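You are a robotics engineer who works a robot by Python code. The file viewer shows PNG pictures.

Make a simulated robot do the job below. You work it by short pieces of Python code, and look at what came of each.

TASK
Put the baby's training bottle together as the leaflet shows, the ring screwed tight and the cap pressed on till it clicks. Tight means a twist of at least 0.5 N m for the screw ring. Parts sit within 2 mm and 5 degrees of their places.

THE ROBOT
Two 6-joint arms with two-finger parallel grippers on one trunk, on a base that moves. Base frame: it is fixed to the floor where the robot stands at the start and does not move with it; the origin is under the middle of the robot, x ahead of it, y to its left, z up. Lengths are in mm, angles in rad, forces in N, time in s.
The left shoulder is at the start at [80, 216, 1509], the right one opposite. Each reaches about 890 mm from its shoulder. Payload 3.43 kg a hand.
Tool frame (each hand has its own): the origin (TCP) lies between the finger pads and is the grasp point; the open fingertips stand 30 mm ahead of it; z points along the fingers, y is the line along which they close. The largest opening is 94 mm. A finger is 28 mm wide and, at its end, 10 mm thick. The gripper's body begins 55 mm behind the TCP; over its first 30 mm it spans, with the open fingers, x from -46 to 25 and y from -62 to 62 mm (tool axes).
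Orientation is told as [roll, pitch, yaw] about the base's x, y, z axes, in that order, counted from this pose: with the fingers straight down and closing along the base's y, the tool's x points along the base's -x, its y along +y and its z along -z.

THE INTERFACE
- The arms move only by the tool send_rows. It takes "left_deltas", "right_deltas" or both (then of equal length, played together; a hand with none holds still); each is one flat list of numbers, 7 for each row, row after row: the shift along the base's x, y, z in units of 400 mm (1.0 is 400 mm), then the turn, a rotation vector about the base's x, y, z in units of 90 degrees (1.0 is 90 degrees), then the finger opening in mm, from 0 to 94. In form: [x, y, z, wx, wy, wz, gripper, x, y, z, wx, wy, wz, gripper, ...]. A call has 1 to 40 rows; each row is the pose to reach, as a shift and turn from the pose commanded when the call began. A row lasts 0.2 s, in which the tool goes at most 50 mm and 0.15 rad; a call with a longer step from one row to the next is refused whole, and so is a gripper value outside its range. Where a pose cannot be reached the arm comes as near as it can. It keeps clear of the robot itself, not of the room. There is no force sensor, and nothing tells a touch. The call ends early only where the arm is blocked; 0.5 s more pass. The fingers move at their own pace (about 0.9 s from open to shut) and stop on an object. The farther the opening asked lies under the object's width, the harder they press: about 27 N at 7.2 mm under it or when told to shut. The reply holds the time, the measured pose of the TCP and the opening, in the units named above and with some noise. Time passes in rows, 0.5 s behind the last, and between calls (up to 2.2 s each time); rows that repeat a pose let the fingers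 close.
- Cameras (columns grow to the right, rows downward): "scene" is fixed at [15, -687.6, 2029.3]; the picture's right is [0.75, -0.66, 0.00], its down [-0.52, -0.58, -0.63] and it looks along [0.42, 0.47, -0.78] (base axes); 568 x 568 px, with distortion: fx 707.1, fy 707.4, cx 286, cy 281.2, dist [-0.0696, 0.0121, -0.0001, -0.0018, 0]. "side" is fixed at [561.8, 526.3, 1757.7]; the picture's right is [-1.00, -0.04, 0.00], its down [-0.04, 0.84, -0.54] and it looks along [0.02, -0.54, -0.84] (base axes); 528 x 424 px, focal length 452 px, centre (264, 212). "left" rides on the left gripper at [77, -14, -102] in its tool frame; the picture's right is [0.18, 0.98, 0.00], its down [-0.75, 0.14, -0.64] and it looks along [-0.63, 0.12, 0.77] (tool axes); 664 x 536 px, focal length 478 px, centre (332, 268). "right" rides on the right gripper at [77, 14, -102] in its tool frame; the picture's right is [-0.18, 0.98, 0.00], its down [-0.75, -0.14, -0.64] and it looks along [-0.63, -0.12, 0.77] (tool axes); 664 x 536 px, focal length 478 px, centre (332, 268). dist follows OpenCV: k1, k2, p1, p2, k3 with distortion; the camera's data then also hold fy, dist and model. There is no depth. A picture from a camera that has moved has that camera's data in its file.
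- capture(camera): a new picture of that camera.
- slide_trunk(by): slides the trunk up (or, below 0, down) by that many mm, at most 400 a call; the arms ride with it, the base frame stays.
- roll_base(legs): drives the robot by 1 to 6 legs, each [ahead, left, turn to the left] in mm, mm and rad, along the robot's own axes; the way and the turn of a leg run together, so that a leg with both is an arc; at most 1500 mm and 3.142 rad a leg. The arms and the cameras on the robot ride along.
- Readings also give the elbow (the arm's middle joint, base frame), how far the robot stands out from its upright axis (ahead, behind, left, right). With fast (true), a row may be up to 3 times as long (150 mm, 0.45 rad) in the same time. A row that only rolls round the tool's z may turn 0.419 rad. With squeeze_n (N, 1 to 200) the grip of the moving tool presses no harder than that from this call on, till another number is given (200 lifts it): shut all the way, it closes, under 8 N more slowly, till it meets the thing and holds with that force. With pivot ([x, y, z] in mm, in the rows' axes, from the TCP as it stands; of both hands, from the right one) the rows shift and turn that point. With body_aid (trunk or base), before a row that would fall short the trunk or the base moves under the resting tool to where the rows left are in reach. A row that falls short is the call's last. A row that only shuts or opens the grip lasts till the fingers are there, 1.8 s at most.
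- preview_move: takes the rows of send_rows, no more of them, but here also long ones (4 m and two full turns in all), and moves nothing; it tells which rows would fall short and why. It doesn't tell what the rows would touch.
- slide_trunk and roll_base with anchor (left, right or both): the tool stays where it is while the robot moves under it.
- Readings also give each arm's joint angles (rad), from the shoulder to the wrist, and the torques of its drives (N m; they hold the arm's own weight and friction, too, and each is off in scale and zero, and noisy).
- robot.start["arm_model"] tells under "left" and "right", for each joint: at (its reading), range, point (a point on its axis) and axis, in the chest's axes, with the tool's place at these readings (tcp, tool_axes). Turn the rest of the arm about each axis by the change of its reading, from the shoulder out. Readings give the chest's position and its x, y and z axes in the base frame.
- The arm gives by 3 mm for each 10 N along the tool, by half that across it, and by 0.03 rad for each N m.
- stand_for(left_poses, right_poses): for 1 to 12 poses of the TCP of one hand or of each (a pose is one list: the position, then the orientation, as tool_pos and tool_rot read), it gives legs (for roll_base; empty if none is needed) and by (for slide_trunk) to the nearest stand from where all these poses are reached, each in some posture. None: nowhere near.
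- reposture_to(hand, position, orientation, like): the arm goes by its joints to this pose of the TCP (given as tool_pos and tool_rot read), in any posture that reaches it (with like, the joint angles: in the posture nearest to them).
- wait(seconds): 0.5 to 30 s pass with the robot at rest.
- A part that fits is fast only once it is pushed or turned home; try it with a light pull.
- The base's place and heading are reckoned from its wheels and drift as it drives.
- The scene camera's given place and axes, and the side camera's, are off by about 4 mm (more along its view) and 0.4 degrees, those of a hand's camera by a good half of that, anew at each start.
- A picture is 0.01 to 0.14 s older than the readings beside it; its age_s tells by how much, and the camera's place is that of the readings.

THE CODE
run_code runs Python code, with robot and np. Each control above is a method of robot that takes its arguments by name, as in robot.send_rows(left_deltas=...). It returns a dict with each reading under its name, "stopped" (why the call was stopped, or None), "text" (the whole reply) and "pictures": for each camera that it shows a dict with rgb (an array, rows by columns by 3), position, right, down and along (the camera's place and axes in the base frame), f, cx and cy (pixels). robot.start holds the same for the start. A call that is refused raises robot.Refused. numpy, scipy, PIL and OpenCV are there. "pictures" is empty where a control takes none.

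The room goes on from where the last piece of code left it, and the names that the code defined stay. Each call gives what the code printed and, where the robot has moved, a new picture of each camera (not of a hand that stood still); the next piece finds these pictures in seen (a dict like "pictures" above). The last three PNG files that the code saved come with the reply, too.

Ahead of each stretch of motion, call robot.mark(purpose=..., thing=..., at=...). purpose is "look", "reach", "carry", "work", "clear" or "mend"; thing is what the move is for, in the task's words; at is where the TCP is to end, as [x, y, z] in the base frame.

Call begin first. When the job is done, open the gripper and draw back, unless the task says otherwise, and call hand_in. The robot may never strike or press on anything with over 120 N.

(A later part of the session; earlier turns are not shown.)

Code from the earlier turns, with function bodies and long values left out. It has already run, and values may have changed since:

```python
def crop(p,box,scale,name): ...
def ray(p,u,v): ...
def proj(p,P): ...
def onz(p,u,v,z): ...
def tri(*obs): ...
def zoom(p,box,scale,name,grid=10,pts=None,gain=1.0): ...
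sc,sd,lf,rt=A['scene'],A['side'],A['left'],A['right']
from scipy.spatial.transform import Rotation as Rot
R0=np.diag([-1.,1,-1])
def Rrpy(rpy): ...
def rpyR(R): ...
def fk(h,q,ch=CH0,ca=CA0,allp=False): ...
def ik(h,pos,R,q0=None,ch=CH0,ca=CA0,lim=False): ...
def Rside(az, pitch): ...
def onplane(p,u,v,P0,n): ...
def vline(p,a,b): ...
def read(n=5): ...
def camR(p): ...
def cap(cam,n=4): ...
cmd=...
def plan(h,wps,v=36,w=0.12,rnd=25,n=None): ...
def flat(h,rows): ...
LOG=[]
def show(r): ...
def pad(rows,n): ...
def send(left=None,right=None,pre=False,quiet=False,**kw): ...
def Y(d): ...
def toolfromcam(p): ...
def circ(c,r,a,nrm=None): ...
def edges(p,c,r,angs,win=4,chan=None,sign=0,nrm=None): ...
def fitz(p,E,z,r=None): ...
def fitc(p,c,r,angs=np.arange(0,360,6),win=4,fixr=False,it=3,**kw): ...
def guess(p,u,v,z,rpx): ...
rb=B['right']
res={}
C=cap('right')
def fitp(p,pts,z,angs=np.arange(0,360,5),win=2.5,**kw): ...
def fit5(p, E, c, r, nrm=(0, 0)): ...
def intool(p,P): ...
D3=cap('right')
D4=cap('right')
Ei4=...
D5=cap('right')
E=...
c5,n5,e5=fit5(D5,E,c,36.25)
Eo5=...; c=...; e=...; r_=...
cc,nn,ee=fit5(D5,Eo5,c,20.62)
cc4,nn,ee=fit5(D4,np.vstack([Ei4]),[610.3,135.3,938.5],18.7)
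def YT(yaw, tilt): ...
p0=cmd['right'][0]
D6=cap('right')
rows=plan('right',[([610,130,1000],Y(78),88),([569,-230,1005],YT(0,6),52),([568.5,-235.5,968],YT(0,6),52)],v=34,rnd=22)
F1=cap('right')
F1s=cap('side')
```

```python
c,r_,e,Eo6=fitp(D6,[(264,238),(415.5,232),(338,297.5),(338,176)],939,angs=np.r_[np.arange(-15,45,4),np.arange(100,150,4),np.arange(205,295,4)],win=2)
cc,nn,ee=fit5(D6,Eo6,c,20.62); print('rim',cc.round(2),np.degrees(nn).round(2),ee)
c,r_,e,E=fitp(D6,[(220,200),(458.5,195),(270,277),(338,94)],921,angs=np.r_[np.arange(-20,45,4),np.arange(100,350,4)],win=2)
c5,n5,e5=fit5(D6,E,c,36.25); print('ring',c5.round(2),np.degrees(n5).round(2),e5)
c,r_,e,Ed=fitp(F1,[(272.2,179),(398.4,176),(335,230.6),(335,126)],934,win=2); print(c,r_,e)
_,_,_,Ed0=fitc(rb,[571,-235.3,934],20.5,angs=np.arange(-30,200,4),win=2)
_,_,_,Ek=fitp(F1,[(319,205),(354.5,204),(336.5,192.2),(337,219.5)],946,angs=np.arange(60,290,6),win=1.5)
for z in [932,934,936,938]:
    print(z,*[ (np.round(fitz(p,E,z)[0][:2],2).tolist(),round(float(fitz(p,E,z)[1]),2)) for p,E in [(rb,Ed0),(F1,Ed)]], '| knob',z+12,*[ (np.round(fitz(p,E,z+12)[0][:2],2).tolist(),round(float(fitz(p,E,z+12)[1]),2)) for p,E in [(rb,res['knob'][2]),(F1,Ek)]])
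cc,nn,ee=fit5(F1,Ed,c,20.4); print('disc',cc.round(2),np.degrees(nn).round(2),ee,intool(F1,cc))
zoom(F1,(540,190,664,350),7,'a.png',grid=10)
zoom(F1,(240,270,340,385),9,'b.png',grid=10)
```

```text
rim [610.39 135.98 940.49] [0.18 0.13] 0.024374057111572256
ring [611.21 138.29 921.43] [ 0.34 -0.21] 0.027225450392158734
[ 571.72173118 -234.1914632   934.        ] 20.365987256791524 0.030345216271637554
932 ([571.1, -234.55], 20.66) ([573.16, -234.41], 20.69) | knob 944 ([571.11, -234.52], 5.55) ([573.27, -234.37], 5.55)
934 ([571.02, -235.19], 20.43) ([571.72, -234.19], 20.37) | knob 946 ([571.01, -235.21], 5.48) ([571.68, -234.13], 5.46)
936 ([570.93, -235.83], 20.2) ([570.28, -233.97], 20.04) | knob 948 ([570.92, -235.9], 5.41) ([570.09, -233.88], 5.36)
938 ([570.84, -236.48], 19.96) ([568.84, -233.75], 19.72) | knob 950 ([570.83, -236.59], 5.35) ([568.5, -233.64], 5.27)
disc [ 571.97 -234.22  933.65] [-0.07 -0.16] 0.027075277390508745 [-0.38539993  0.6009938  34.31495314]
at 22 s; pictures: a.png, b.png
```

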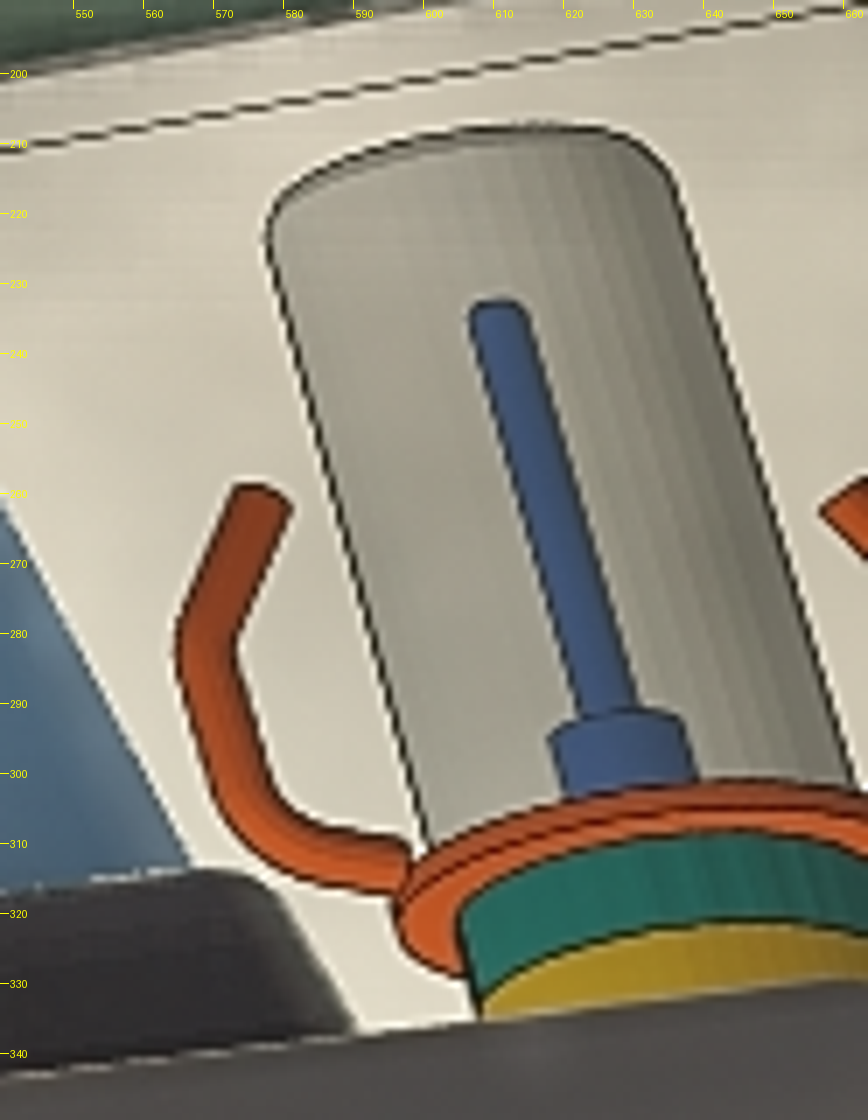

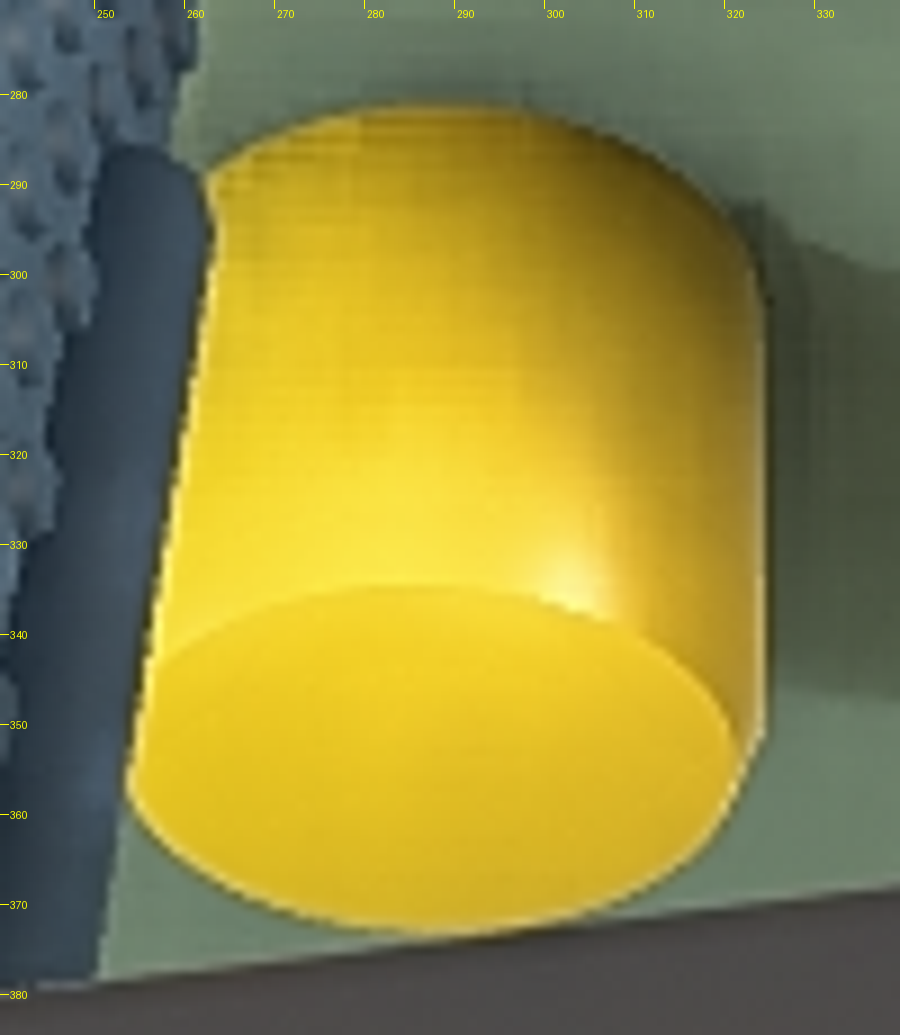

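```python
F1s=cap('side',10); F1c=cap('scene',10)
def fitcen(p,pts,z,angs,win=1.5,**kw):
    c,r,e,E=fitp(p,pts,z,angs=angs,win=win,**kw); return c,r,E
cs,rs,Es=fitcen(F1s,[(228.7,270.5),(264.7,271),(247,254.2),(247,287.5)],921,np.r_[np.arange(-75,50,5),np.arange(125,230,5)],win=2)
cr,rr,Er=fitcen(F1s,[(235.7,268),(257.7,268),(246.7,257.3)],940,np.arange(170,370,6))
ch_,rh,Eh=fitcen(F1s,[(235.3,270),(258.2,270),(246.7,280.6)],921,np.arange(20,160,6))
print('side: ring',cs.round(2),rs,'rim',cr.round(2),rr,'hole',ch_.round(2),rh)
cr0,rr0,Er0=fitcen(sd,[(236,267.5),(257.2,267.5),(246.6,257.3)],940,np.arange(200,340,6)); print('rim at start',cr0,rr0)
zoom(F1s,(220,240,275,310),14,'a.png',grid=10,pts=np.vstack([Es,Er,Eh]))
zoom(F1c,(215,215,270,290),14,'b.png',grid=10)
for z in [937,938,939,940.5]:
    print(z,fitz(D6,Eo6,z))
for z in [920,921.4,923]:
    print(z,fitz(D6,E,z))
```

```text
side: ring [614.32 134.03 921.  ] 36.2906089765667 rim [613.58 135.74 940.  ] 21.7767661595936 hole [614.52 133.12 921.  ] 22.161163508090148
rim at start [613.78579636 135.39246361 940.        ] 21.280490968860615
937 (array([611.33323499, 138.45537141, 937.        ]), np.float64(21.327604658307276), np.float64(0.03654979559425087))
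938 (array([611.05581726, 137.74957953, 938.        ]), np.float64(21.129944999087957), np.float64(0.036211153282415864))
939 (array([610.77839955, 137.04378754, 939.        ]), np.float64(20.932285310236093), np.float64(0.035872516238022456))
940.5 (array([610.36227304, 135.98509938, 940.5       ]), np.float64(20.635795721703058), np.float64(0.03536456978254421))
920 (array([611.57734136, 139.19586461, 920.        ]), np.float64(36.73078077585427), np.float64(0.0437029300029792))
921.4 (array([611.23911704, 138.33398234, 921.4       ]), np.float64(36.31912473511936), np.float64(0.04323913631674614))
923 (array([610.85257367, 137.34897225, 923.        ]), np.float64(35.848659006199526), np.float64(0.042707993016122714))
at 22 s; pictures: a.png, b.png
```

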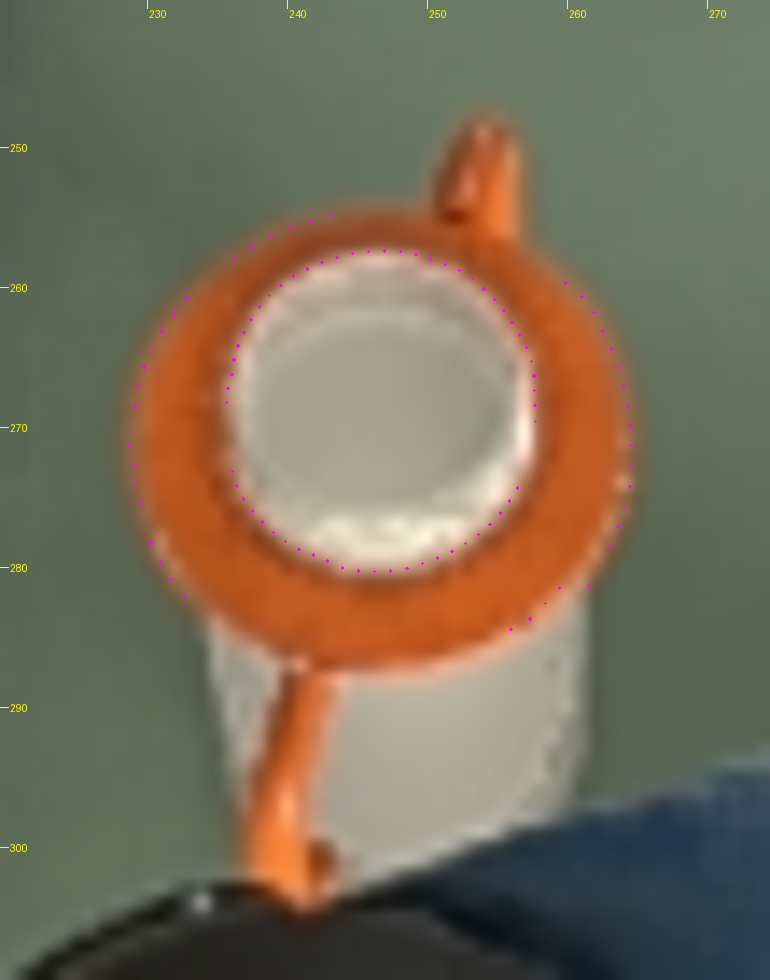

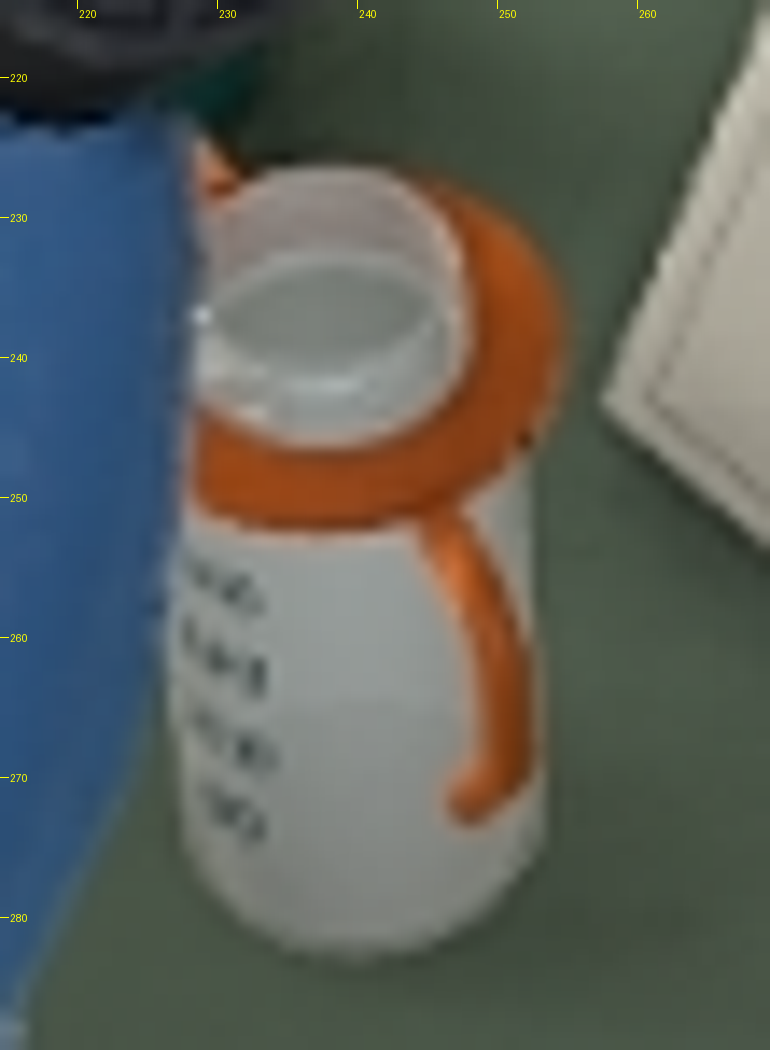

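```python
zoom(F1,(225,160,275,260),10,'a.png',grid=5)
zoom(F1,(410,128,460,228),10,'b.png',grid=5)
def tplane(p,uv,z):
    tp,tR=toolfromcam(p); return tR.T@(onplane(p,*uv,tp+tR[:,2]*z,tR[:,2])-tp)
for z in [26,28,30,32]:
    a1,a2,a3=tplane(C,(496.2,127.5),z),tplane(C,(174.3,184.5),z),tplane(C,(205.7,254.5),z)
    b1,b2,b3=tplane(F1,(420.6,140.7),z),tplane(F1,(239.2,172.6),z),tplane(F1,(265.5,244),z)
    print(z,a1.round(2),a2.round(2),b1.round(2),b2.round(2),b3.round(2),'span diff',round((a1-a2)[1]-(b1-b2)[1],2),'want 42.2')
```

```text
26 [13.52 48.97 26.  ] [ 12.99 -46.98  26.  ] [13.47 27.85 26.  ] [ 13.25 -26.26  26.  ] [-14.1  -25.82  26.  ] span diff 41.84 want 42.2
28 [12.52 49.52 28.  ] [ 11.99 -47.93  28.  ] [12.48 28.07 28.  ] [ 12.26 -26.89  28.  ] [-15.52 -26.44  28.  ] span diff 42.49 want 42.2
30 [11.53 50.07 30.  ] [ 10.99 -48.88  30.  ] [11.49 28.28 30.  ] [ 11.26 -27.52  30.  ] [-16.94 -27.06  30.  ] span diff 43.15 want 42.2
32 [10.54 50.61 32.  ] [  9.99 -49.84  32.  ] [10.5 28.5 32. ] [ 10.27 -28.15  32.  ] [-18.37 -27.69  32.  ] span diff 43.8 want 42.2
at 22 s; pictures: a.png, b.png
```

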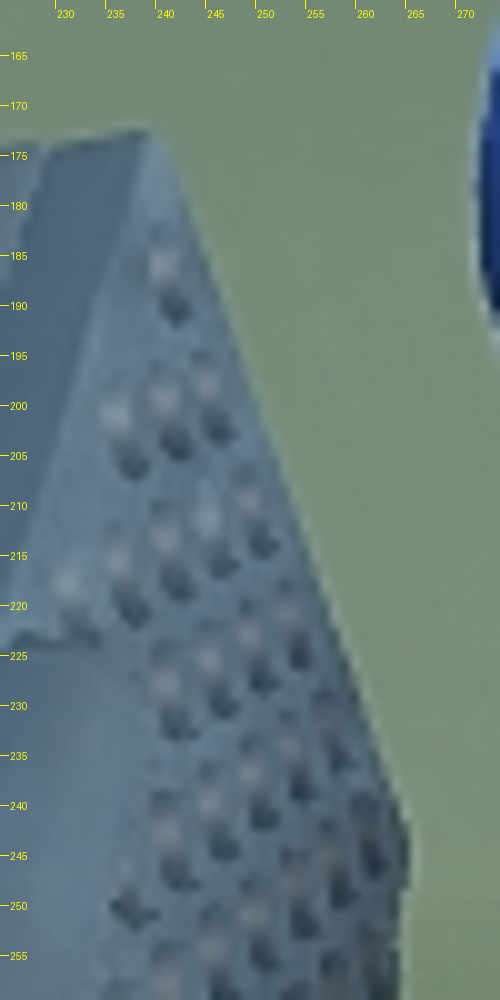

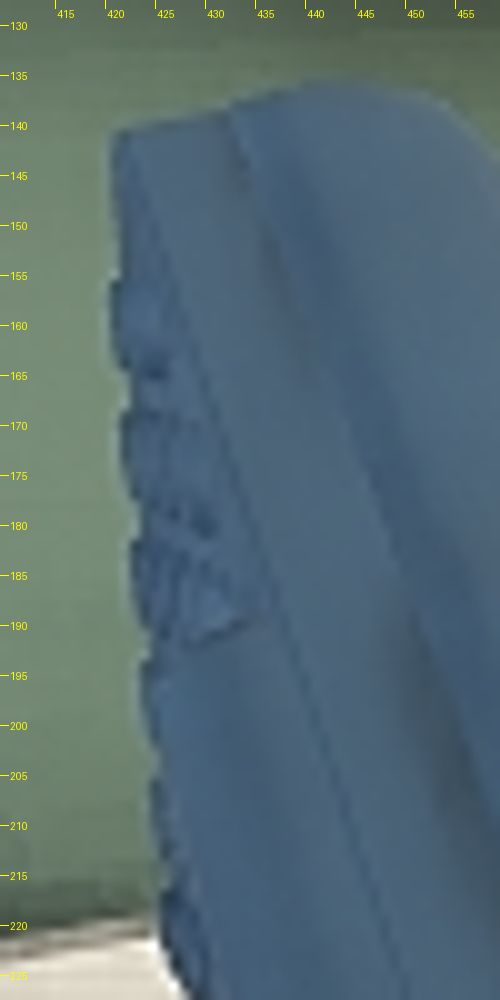

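```python
robot.mark(purpose='reach',thing='straw',at=[569,-235,964])
p0=cmd['right'][0]; Rk=YT(0,6)
r=send(right=[(p0+[.2,0,-2.5],Rk,42.),(p0+[.3,0,-4.2],Rk,30.),(p0+[.3,0,-4.2],Rk,4.)])
F2=cap('right'); print(toolfromcam(F2)[0].round(1),rpyR(toolfromcam(F2)[1]).round(4))
zoom(F2,(220,0,460,300),4,'a.png',grid=20)
c=np.array([571.8,-234.2,0])
print('tube top',onplane(F1,333,88.5,c-10*np.array([.98,-.18,0]),[.98,-.18,0]), 'tube base',onplane(F1,331,19,c-10*np.array([.98,-.18,0]),[.98,-.18,0]),'disc bottom',onplane(F1,335,121.7,c-20.4*np.array([.98,-.18,0]),[.98,-.18,0]))
```

```text
left [594.6, 364.5, 1014.9] [-0.001, 0.002, -0.003] w 94.0 | cmd [ 595.8  363.9 1014.9] [ 0.     0.    -0.002] 
   q [0.489, -0.134, 0.0, 2.058, -0.002, -1.918, -0.489] tq [-0.9, 6.05, -0.83, 6.66, 0.06, -0.01, 0.02]
right [569.8, -235.2, 962.8] [-0.005, -0.107, -0.002] w 12.6 | cmd [ 568.8 -235.5  963.8] [ 0.    -0.105  0.   ] 
   q [0.12, -0.379, 0.0, 2.082, 0.014, -1.593, -0.117] tq [-0.96, 2.01, 0.38, 8.52, 0.16, 0.14, 0.0]
stopped None t 22.9 chest [250.5, 11.2, 1512.3] base [245.9, 1.6, -0.008]
[ 568.2 -236.6  965.3] [-0.0037 -0.105  -0.0017]
tube top [ 562.01867847 -232.29830611  888.00032815] tube base [ 562.08681135 -231.92736044  815.35137061] disc bottom [ 551.79801645 -230.5823549   931.16410648]
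at 23 s; pictures: scene, right, side, a.png
```

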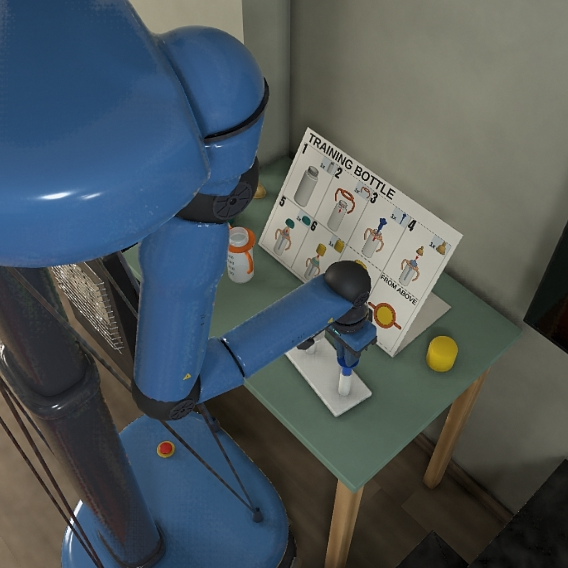

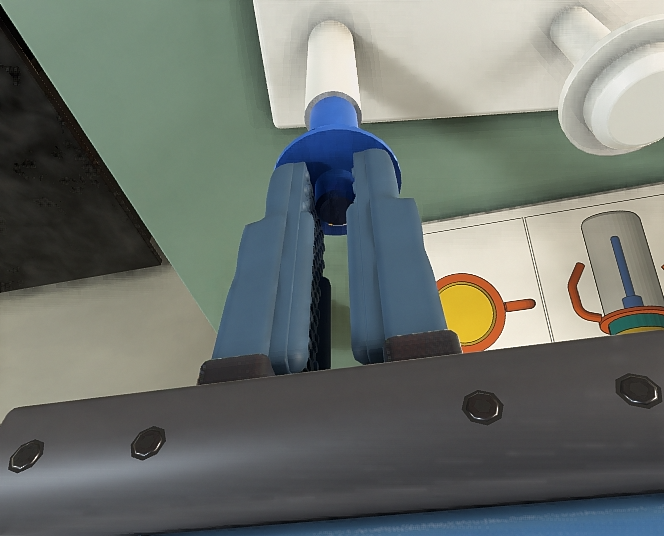

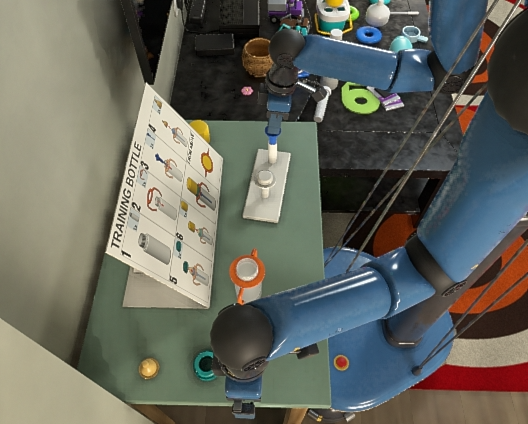

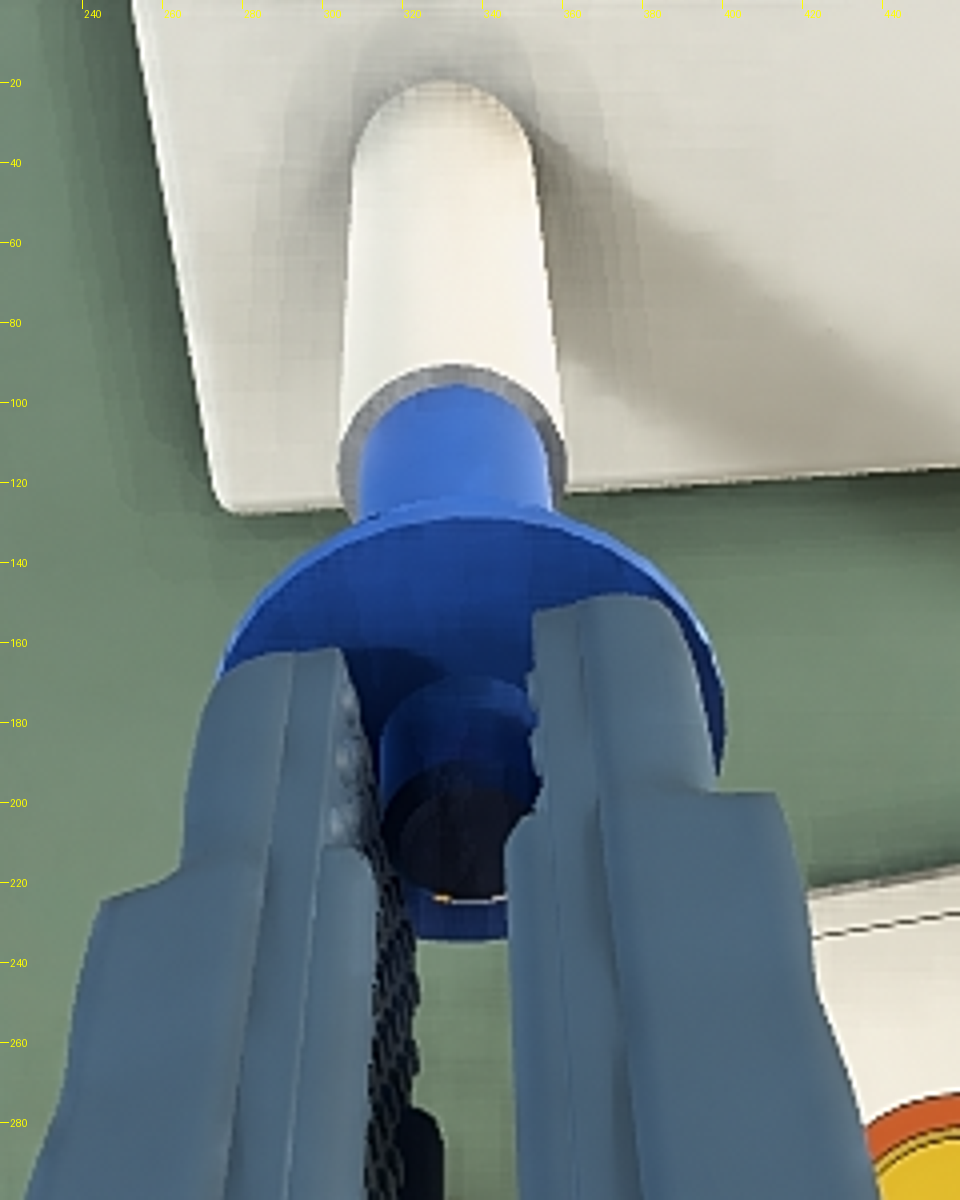

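```python
p0=cmd['right'][0]
rows=plan('right',[([p0[0],p0[1],1066],Rk,4),([608,135,1098],YT(51,6),4),([608,135,983],YT(51,6),4)],v=30,rnd=14)
r=send(right=rows,pre=True)
print([np.round(x[0]).tolist() for x in rows])
```

```text
22 rows: right hand would fall short: row 11, 12, 13, 14, 15, 16 (row 11: joint 5 at its end (1 is at the shoulder); short by 29.0 mm and 0.07 rad; another posture of the arm reaches the last pose; with body_aid the robot looks for a place from which the rows are in reach)
[[569.0, -236.0, 973.0], [569.0, -236.0, 1000.0], [569.0, -236.0, 1029.0], [569.0, -235.0, 1057.0], [571.0, -215.0, 1068.0], [574.0, -187.0, 1070.0], [577.0, -158.0, 1073.0], [580.0, -130.0, 1075.0], [583.0, -101.0, 1078.0], [586.0, -72.0, 1080.0], [589.0, -44.0, 1083.0], [592.0, -15.0, 1085.0], [595.0, 13.0, 1087.0], [598.0, 42.0, 1090.0], [601.0, 70.0, 1092.0], [604.0, 99.0, 1095.0], [607.0, 126.0, 1096.0], [608.0, 135.0, 1077.0], [608.0, 135.0, 1048.0], [608.0, 135.0, 1019.0], [608.0, 135.0, 993.0], [608.0, 135.0, 983.0]]
at 23 s; pictures: scene, side
```

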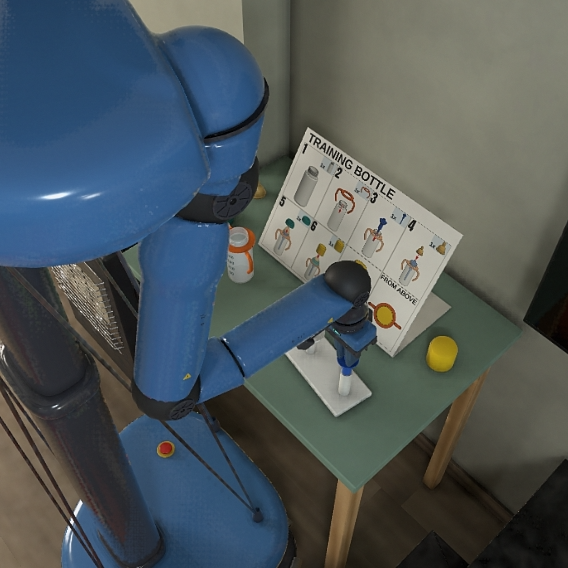

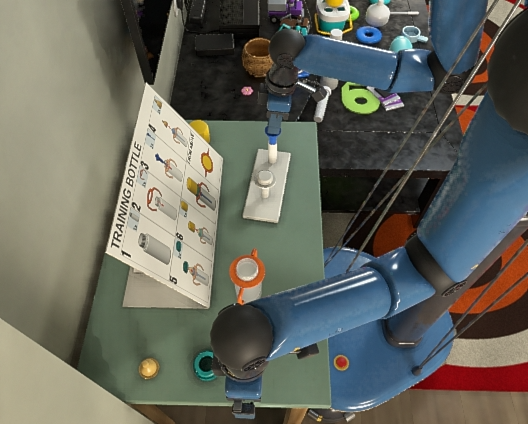

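```python
az=np.radians(51); e=np.array([np.cos(az),np.sin(az),0])
top=np.array([608,135,1093.])-e*146*np.sin(np.radians(4.5))
rows=plan('right',[([p0[0],p0[1],1062],Rk,4),([579,-50,1078],YT(30,13),4),(top,YT(51,10.5),4),([608,135,1040],YT(51,6),4),([608,135,983],YT(51,6),4)],v=30,rnd=10)
ch=np.array([250.6,11.3,1512.3]); q=np.array(LOG[-1][0]['right_joint angles'])
CA1=np.array([[1.0,-0.0021,-0.0044],[0.002,1.0,-0.0065],[0.0044,0.0065,1.0]]).T
off=np.array(LOG[-1][0]['right_tool_pos'])-fk('right',q,ch,CA1)[0]; print(off)
tipt=Rk.T@np.array([3.3,0,-147.])
for P,R,g in rows:
    q,e_,m=ik('right',P-off,R,q,ch,CA1); print(P.round(),'tip',(P+R@tipt).round(),q.round(2))
r=send(right=rows,pre=True)
```

```text
[6.98590349 9.34871089 3.14896642]
[ 569. -236.  974.] tip [ 572. -236.  827.] [ 0.12 -0.38  0.    2.11  0.01 -1.64 -0.12]
[ 569. -236. 1001.] tip [ 572. -236.  854.] [ 0.12 -0.37  0.    2.19  0.01 -1.72 -0.12]
[ 569. -236. 1030.] tip [ 572. -236.  883.] [ 0.12 -0.35  0.    2.28  0.01 -1.82 -0.12]
[ 569. -234. 1058.] tip [ 572. -234.  911.] [ 0.11 -0.33  0.    2.35  0.01 -1.92 -0.11]
[ 570. -209. 1064.] tip [ 576. -208.  917.] [ 0.01 -0.33  0.    2.37  0.01 -1.92 -0.08]
[ 572. -179. 1067.] tip [ 580. -177.  920.] [-0.11 -0.33  0.    2.38  0.01 -1.91 -0.04]
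[ 573. -150. 1069.] tip [ 584. -146.  923.] [-0.23 -0.32  0.    2.38  0.01 -1.9  -0.01]
[ 575. -121. 1072.] tip [ 588. -115.  926.] [-0.34 -0.3   0.    2.37  0.   -1.89  0.02]
[ 577.  -92. 1074.] tip [592. -84. 928.] [-0.45 -0.27  0.    2.35 -0.01 -1.88  0.04]
[ 578.  -62. 1077.] tip [596. -53. 931.] [-0.54 -0.23  0.    2.33 -0.01 -1.88  0.05]
[ 581.  -33. 1079.] tip [599. -22. 934.] [-0.62 -0.18  0.    2.29 -0.02 -1.89  0.05]
[ 585.   -4. 1082.] tip [601.   7. 936.] [-0.69 -0.12  0.    2.24 -0.02 -1.91  0.06]
[ 588.   25. 1084.] tip [603.  36. 939.] [-0.75 -0.05  0.    2.18 -0.02 -1.92  0.06]
[ 592.   54. 1087.] tip [605.  66. 941.] [-0.79  0.02  0.    2.11 -0.01 -1.93  0.05]
[ 595.   83. 1089.] tip [607.  95. 943.] [-0.84  0.08  0.    2.04 -0.01 -1.94  0.03]
[ 599.  112. 1092.] tip [609. 124. 946.] [-0.87  0.15  0.    1.96 -0.   -1.93  0.01]
[ 603.  129. 1078.] tip [610. 138. 931.] [-0.89  0.19  0.    1.87 -0.   -1.9  -0.  ]
[ 607.  133. 1049.] tip [610. 138. 902.] [-0.89  0.2   0.    1.76 -0.   -1.85 -0.  ]
[ 608.  135. 1020.] tip [610. 138. 873.] [-0.89  0.2   0.    1.67 -0.   -1.77 -0.  ]
[608. 135. 993.] tip [610. 138. 846.] [-0.89  0.19  0.    1.6  -0.   -1.69 -0.  ]
[608. 135. 983.] tip [610. 138. 836.] [-0.89  0.19  0.    1.57 -0.   -1.66 -0.  ]
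21 rows: every row is in reach
at 23 s; pictures: scene, side
```

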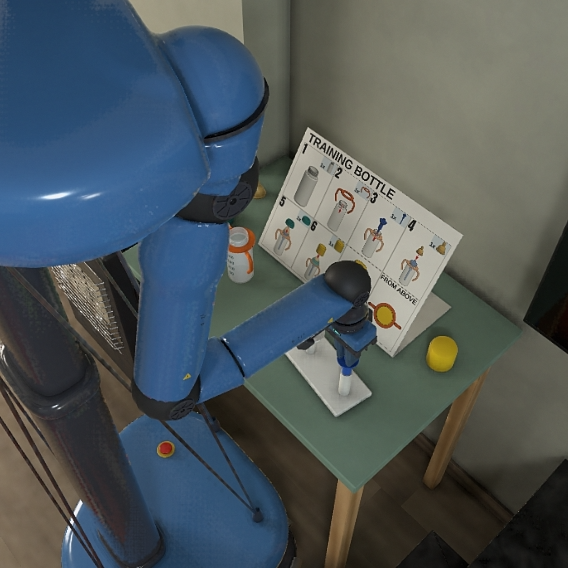

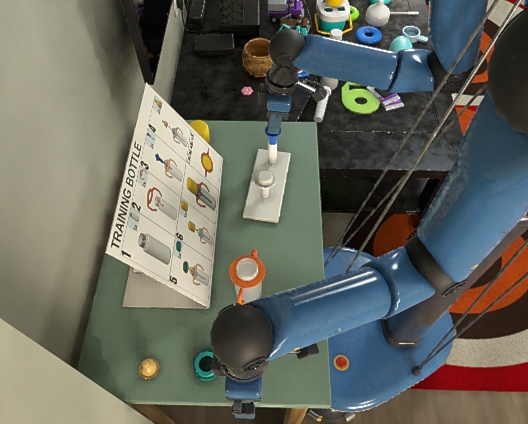

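```python
def chain(h,segs):
    save=cmd[h]; out=[]
    for wps,kw in segs:
        rr=plan(h,wps,**kw); out+=rr; cmd[h]=list(rr[-1])
    cmd[h]=save; return out
top=np.array([608,135,1098.])-e*146*np.sin(np.radians(5))
rows=chain('right',[([([p0[0],p0[1],1064],Rk,4),([579,-50,1082],YT(30,13),4),(top,YT(51,11),4)],dict(v=32,rnd=12)),
                    ([([608,135,1040],YT(51,6),4),([608,135,983],YT(51,6),4)],dict(v=28,rnd=10))])
r=send(right=rows,pre=True)
if 'every row' in r['text']:
    robot.mark(purpose='carry',thing='straw',at=[608,135,971])
    r=send(right=rows)
    G1=cap('right'); print(toolfromcam(G1)[0].round(1),rpyR(toolfromcam(G1)[1]).round(4))
    zoom(G1,(200,40,470,310),4,'a.png',grid=20)
```

```text
22 rows: every row is in reach
left [594.6, 364.6, 1014.9] [-0.003, 0.002, -0.003] w 94.0 | cmd [ 595.8  363.9 1014.9] [ 0.     0.    -0.002] 
   q [0.489, -0.134, 0.0, 2.058, -0.002, -1.92, -0.489] tq [-0.61, 6.06, -0.61, 6.1, 0.06, -0.02, 0.04]
right [610.0, 132.8, 980.3] [0.004, -0.111, 0.892] w 12.6 | cmd [608. 135. 983.] [-0.    -0.105  0.89 ] 
   q [-0.881, 0.173, 0.0, 1.588, 0.005, -1.642, -0.012] tq [-0.51, 11.22, 0.01, 9.12, -0.01, 0.02, 0.09]
stopped None t 27.8 chest [250.7, 11.5, 1512.3] base [245.9, 1.6, -0.008]
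[610.1 132.3 980.3] [ 0.0021 -0.1115  0.8914]
at 28 s; pictures: scene, right, side, a.png
```

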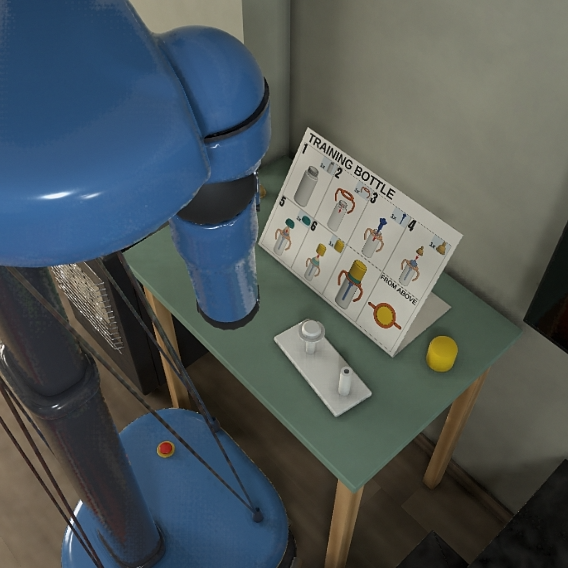

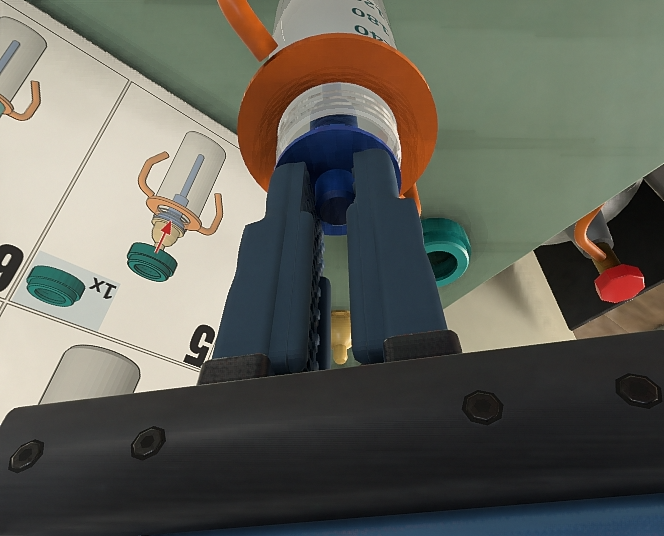

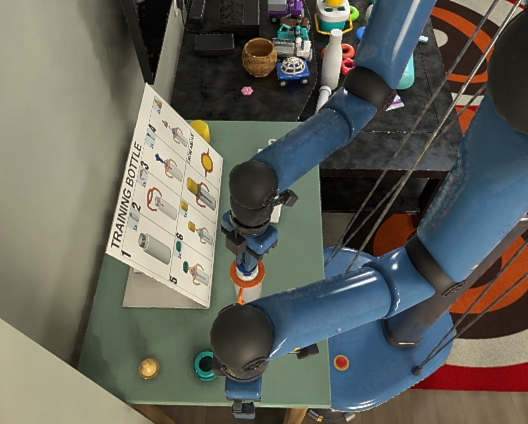

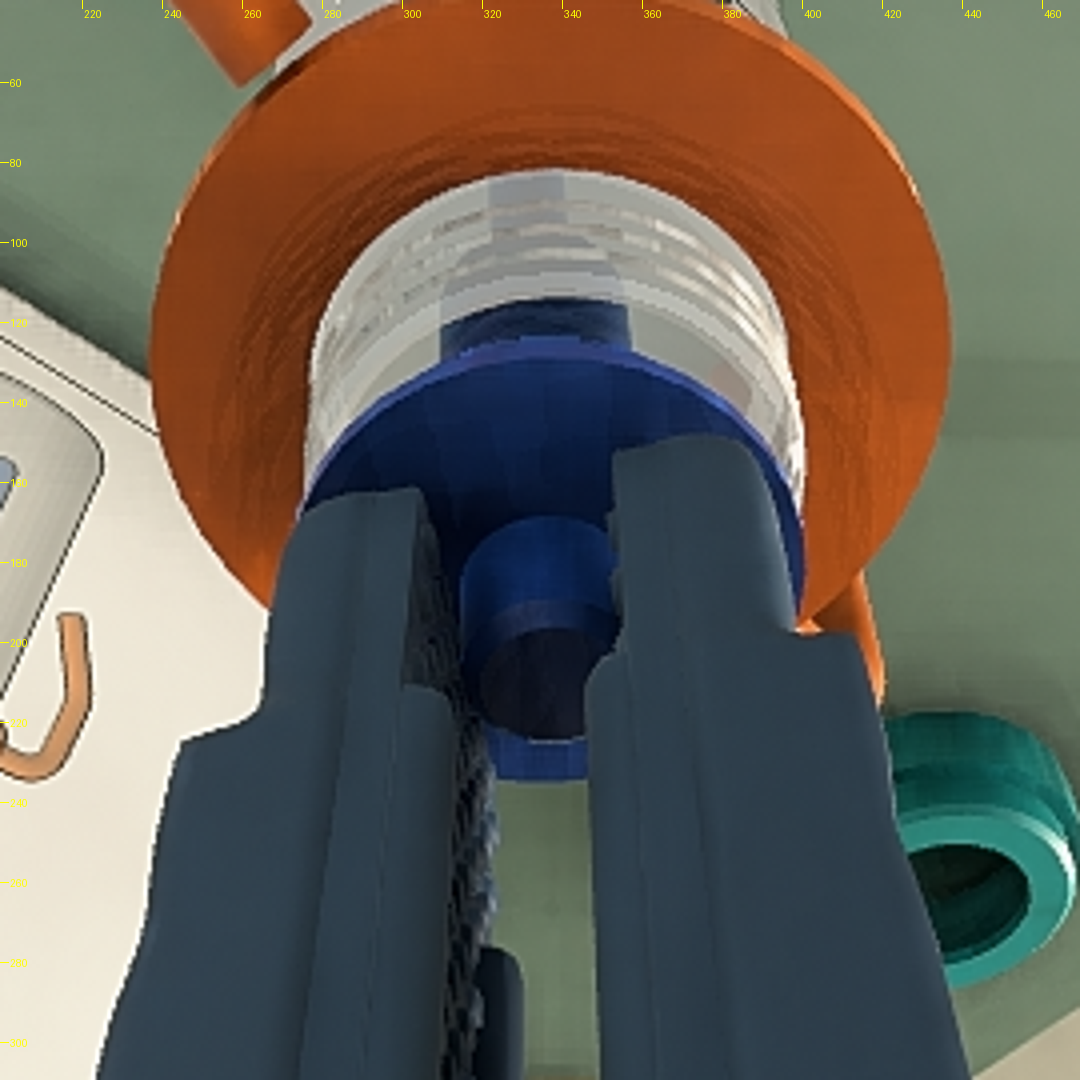

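```python
c,r_,e_,Eh=fitp(G1,[(236.7,130),(437.2,122),(265,188),(405,192),(337,38.5)],921,angs=np.r_[np.arange(-55,-15,3),np.arange(85,250,3),np.arange(275,360,3)],win=2)
hc,hn,ee=fit5(G1,Eh,c,36.25); print('handle ring',hc.round(2),np.degrees(hn).round(2),ee,'flat',c.round(2),r_)
c,r_,e_,Ed=fitp(G1,[(276.5,166),(337,128.7),(400.5,178),(335,234.5)],949,angs=np.r_[np.arange(32,52,2),np.arange(135,285,3)],win=1.5)
dc,dn,ee=fit5(G1,Ed,c,20.42); print('disc',dc.round(2),np.degrees(dn).round(2),ee,'flat',c.round(2),r_,intool(G1,dc))
c,r_,e_,Er=fitp(G1,[(287,132),(310,113),(337,107.3),(365,112.5),(388,131)],937,angs=np.r_[np.arange(165,280,3)],win=1.5)
print('rim outer',c.round(2),r_,[np.round(fitz(G1,Er,z,21.15)[0],2) for z in (hc[2]+16,)])
c,r_,e_,Eri=fitp(G1,[(290,137),(310,119.7),(337,113.5),(357,116.5),(385,135)],937,angs=np.r_[np.arange(170,275,3)],win=1.5)
print('rim inner',c.round(2),r_,[np.round(fitz(G1,Eri,z,19.2)[0],2) for z in (hc[2]+16,)])
zoom(G1,(225,25,450,250),5,'a.png',grid=20,pts=np.vstack([Eh,Ed,Er,Eri]),gain=1.2)
```

```text
handle ring [612.13 137.76 918.59] [ 0.2  -0.22] 0.03339302181738901 flat [611.07 136.74 921.  ] 35.711891906488276
disc [611.4  135.57 949.48] [-0.04 -0.53] 0.03182604443549586 flat [611.68 135.84 949.  ] 20.569339380082162 [ 0.11285793  1.01185391 30.97587525]
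rim outer [610.92 136.59 937.  ] 20.789103967635317 [array([612.09, 137.72, 934.59])]
rim inner [610.97 136.68 937.  ] 18.858421907708543 [array([612.16, 137.82, 934.59])]
at 28 s; pictures: a.png
```

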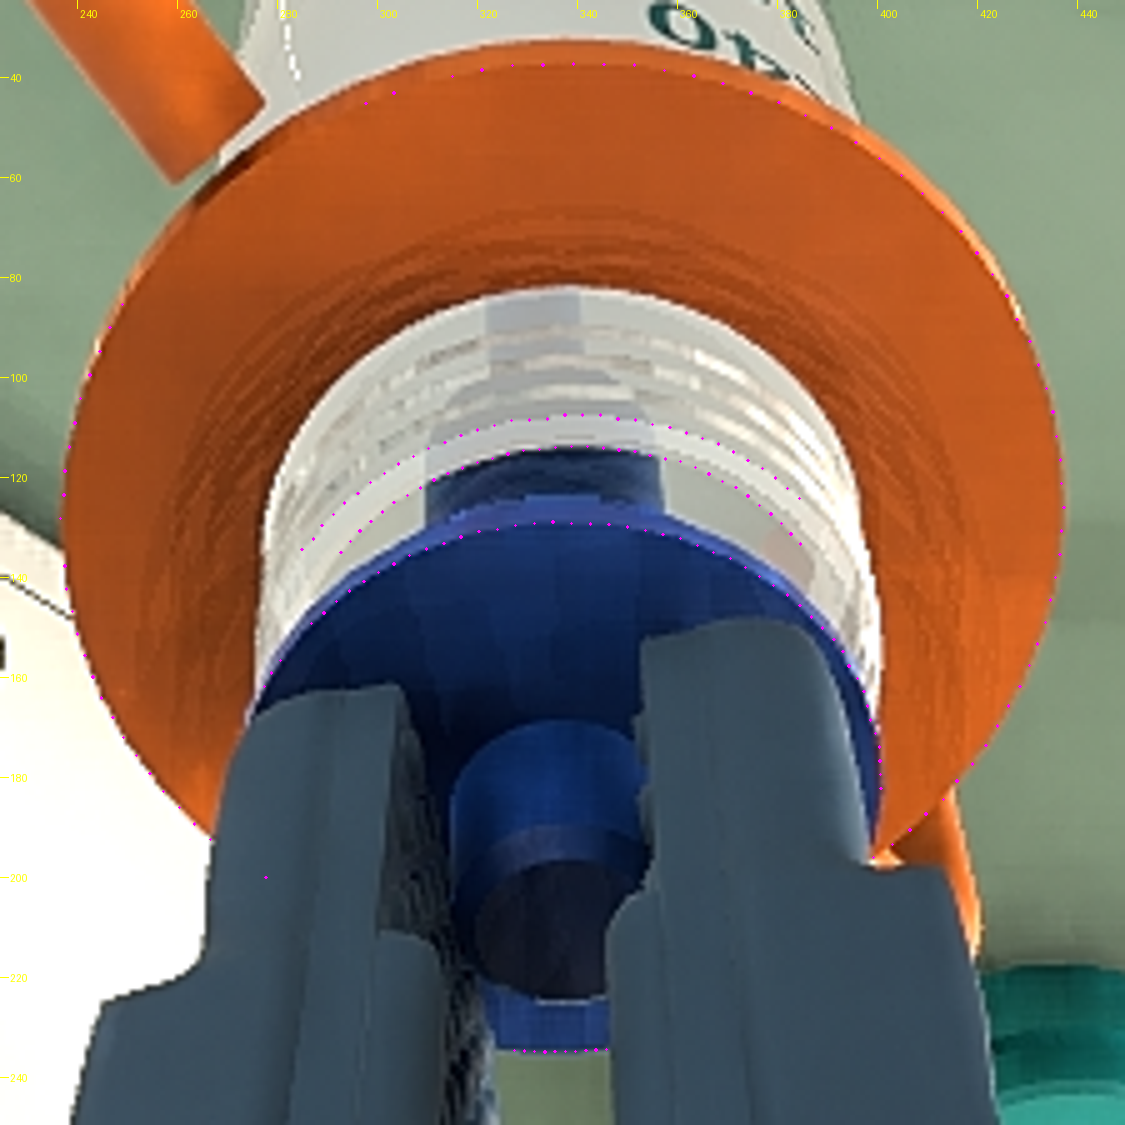

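```python
p0=cmd['right'][0]; Rk=YT(51,6)
r=send(right=[(p0+[.3,1.2,-3],Rk,4.),(p0+[.4,1.8,-8],Rk,4.),(p0+[.4,1.8,-10.3],Rk,4.)])
G2=cap('right'); print(toolfromcam(G2)[0].round(1),rpyR(toolfromcam(G2)[1]).round(4))
def track(p,c,r,angs,win=5,nrm=(0,0)):
    c=np.array(c,float)
    for w in (win,2,1.5):
        E=edges(p,c,r,angs,w,nrm=nrm); c,nrm,e=fit5(p,E,c,r,nrm)
    return c,np.degrees(nrm),e,E
hc,hn,ee,Eh=track(G2,hc,36.25,np.r_[np.arange(-50,-15,3),np.arange(90,250,3),np.arange(275,355,3)],win=4); print('handle',hc.round(2),hn.round(2),ee)
tp,tR=toolfromcam(G2)
c,r_,e_,Ed=fitp(G2,[(276.5,166),(337,128.7),(400.5,178),(335,234.5)],939,angs=np.r_[np.arange(32,52,2),np.arange(135,285,3)],win=1.5)
for rr in (20.42,20.65): dc,dn,ee=fit5(G2,Ed,c,rr); print('disc',dc.round(2),np.degrees(dn).round(2),ee,intool(G2,dc))
zoom(G2,(225,25,450,250),5,'a.png',grid=20,pts=np.vstack([Eh,proj(G2,circ(hc+[0,0,16],21.15,np.arange(130,320,6)))]),gain=1.2)
```

```text
left [594.6, 364.5, 1015.0] [-0.001, 0.002, -0.003] w 94.0 | cmd [ 595.8  363.9 1014.9] [ 0.     0.    -0.002] 
   q [0.489, -0.134, 0.0, 2.058, -0.002, -1.92, -0.489] tq [-0.68, 6.12, -0.59, 6.91, 0.1, -0.04, 0.03]
right [609.5, 135.5, 971.8] [0.004, -0.111, 0.892] w 12.6 | cmd [608.4 136.8 972.7] [-0.    -0.105  0.89 ] 
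   q [-0.885, 0.178, 0.0, 1.555, 0.005, -1.614, -0.009] tq [-1.06, 11.95, 0.25, 8.38, 0.17, 0.19, 0.02]
stopped None t 28.7 chest [250.6, 11.3, 1512.3] base [245.9, 1.6, -0.008]
[610.8 135.  972.2] [ 0.0021 -0.1089  0.893 ]
handle [612.68 137.61 919.01] [-0.14 -0.01] 0.023860206075227097
disc [611.92 138.12 941.6 ] [-0.34 -0.43] 0.03841020027137887 [ 0.22646526  1.00084822 30.80346312]
disc [612.68 138.83 940.21] [-0.33 -0.43] 0.03875303494026916 [-0.64013799  0.85452645 32.3026749 ]
at 29 s; pictures: scene, right, side, a.png
```

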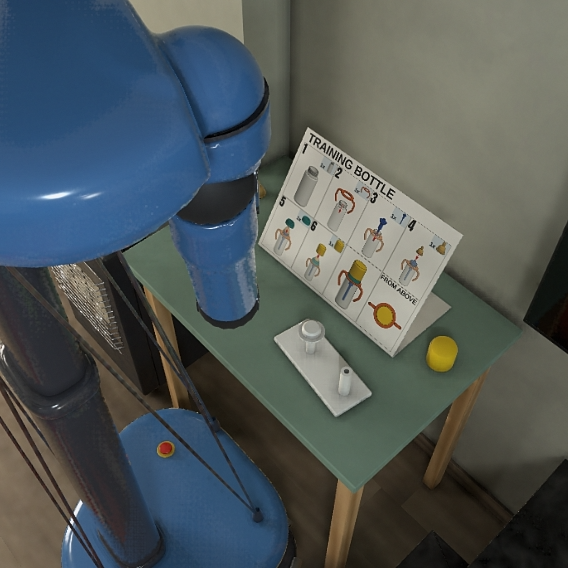

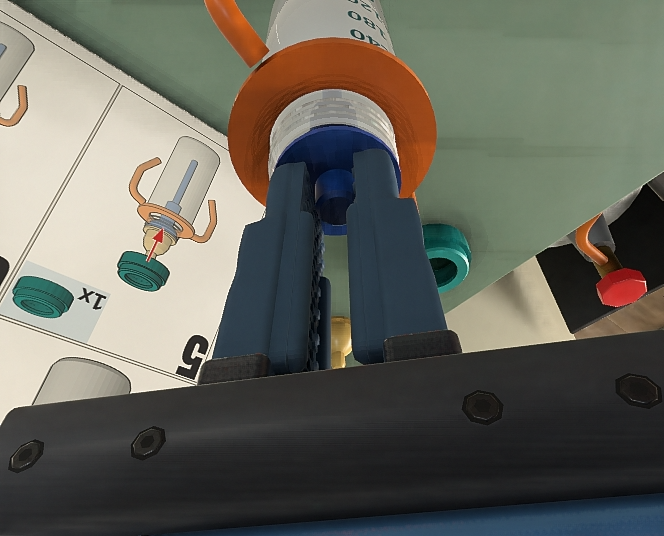

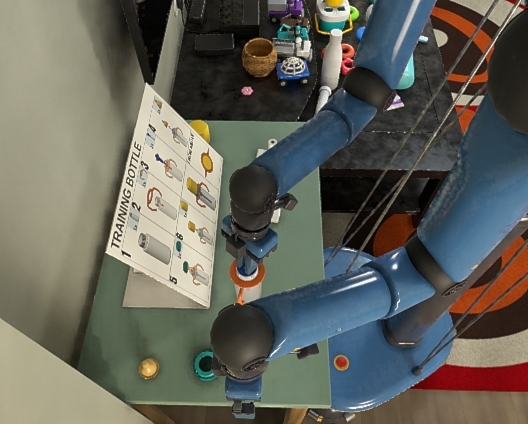

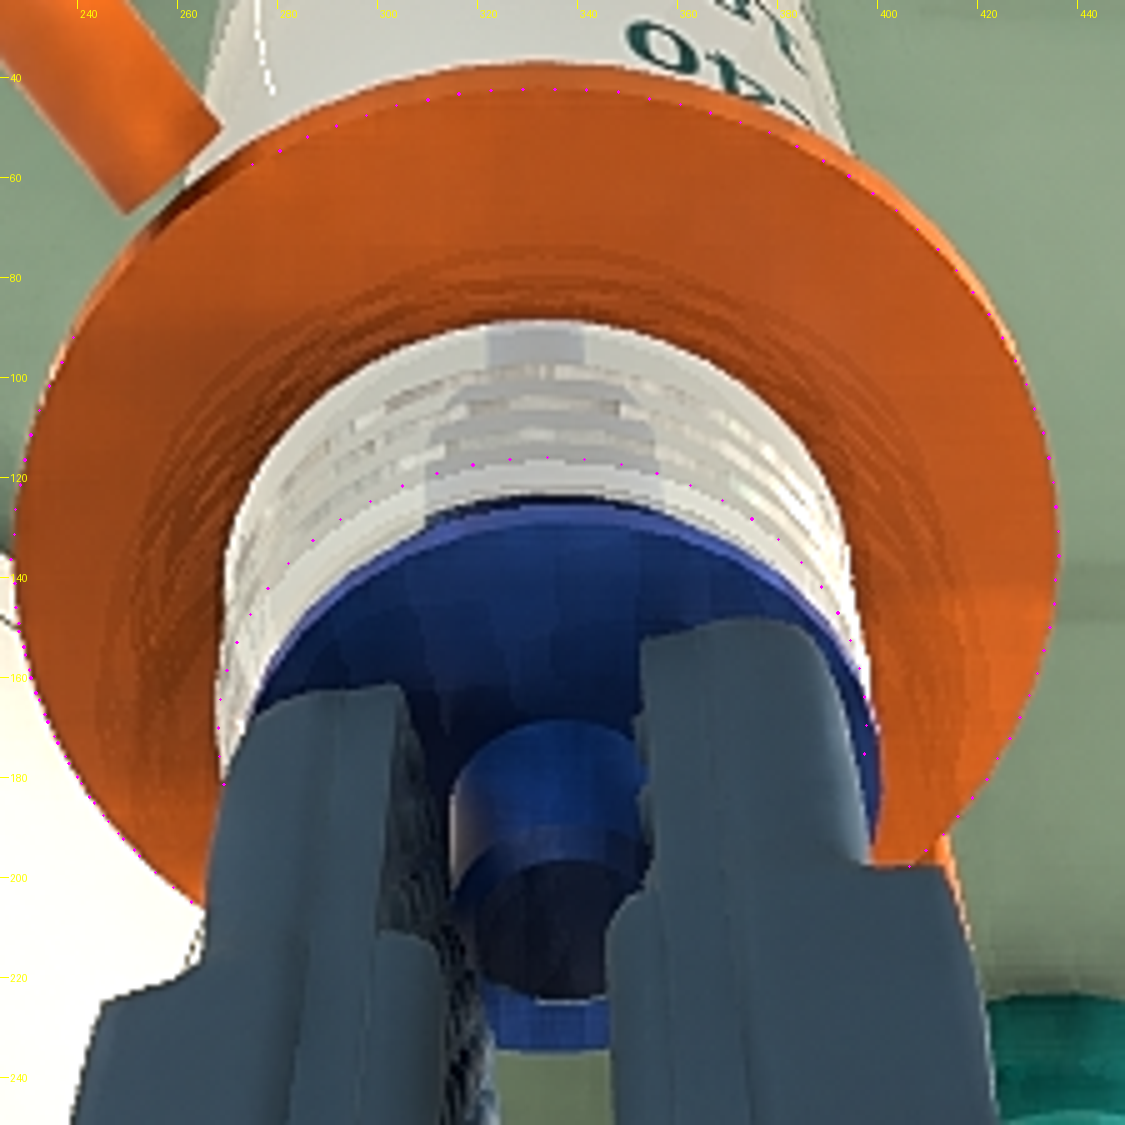

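```python
p0=cmd['right'][0]
r=send(right=[(p0+[.45,-.8,-1.8],Rk,4.),(p0+[.45,-.8,-3.8],Rk,4.)])
G3=cap('right'); print(toolfromcam(G3)[0].round(1),rpyR(toolfromcam(G3)[1]).round(4))
hc,hn,ee,Eh=track(G3,hc,36.25,np.r_[np.arange(-50,-15,3),np.arange(90,250,3),np.arange(275,355,3)],win=6); print('handle',hc.round(2),hn.round(2),ee)
c,r_,e_,Ed=fitp(G3,[(276.5,166),(337,128.7),(400.5,178),(335,234.5)],939,angs=np.r_[np.arange(32,52,2),np.arange(135,285,3)],win=1.5)
for rr in (20.42,20.65): dc,dn,ee=fit5(G3,Ed,c,rr); print('disc',dc.round(2),np.degrees(dn).round(2),ee,intool(G3,dc))
zoom(G3,(225,25,450,250),5,'a.png',grid=20,pts=np.vstack([Eh,proj(G3,circ(hc+[0,0,16],21.15,np.arange(130,320,6)))]),gain=1.2)
```

```text
left [594.5, 364.5, 1015.0] [-0.001, 0.002, -0.003] w 94.0 | cmd [ 595.8  363.9 1014.9] [ 0.     0.    -0.002] 
   q [0.489, -0.134, 0.0, 2.058, -0.002, -1.92, -0.489] tq [-0.56, 5.62, -0.61, 6.65, 0.05, 0.01, 0.06]
right [608.5, 135.8, 968.4] [0.004, -0.111, 0.892] w 12.6 | cmd [608.8 136.  968.9] [-0.    -0.105  0.89 ] 
   q [-0.885, 0.178, 0.0, 1.548, 0.005, -1.606, -0.009] tq [-0.36, 11.12, 0.21, 8.12, 0.14, 0.18, 0.07]
stopped None t 29.4 chest [250.5, 11.3, 1512.3] base [245.9, 1.6, -0.008]
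[610.1 135.  970.4] [ 0.0037 -0.1082  0.8928]
handle [612.27 137.9  920.19] [ 0.15 -0.06] 0.023589879297773564
disc [611.13 137.95 939.89] [-0.38  0.01] 0.040279624755996224 [ 0.35288277  0.98742186 30.61292809]
disc [611.88 138.66 938.5 ] [-0.38  0.01] 0.04075733698573458 [-0.51009851  0.84078869 32.10606556]
at 29 s; pictures: scene, side, a.png
```

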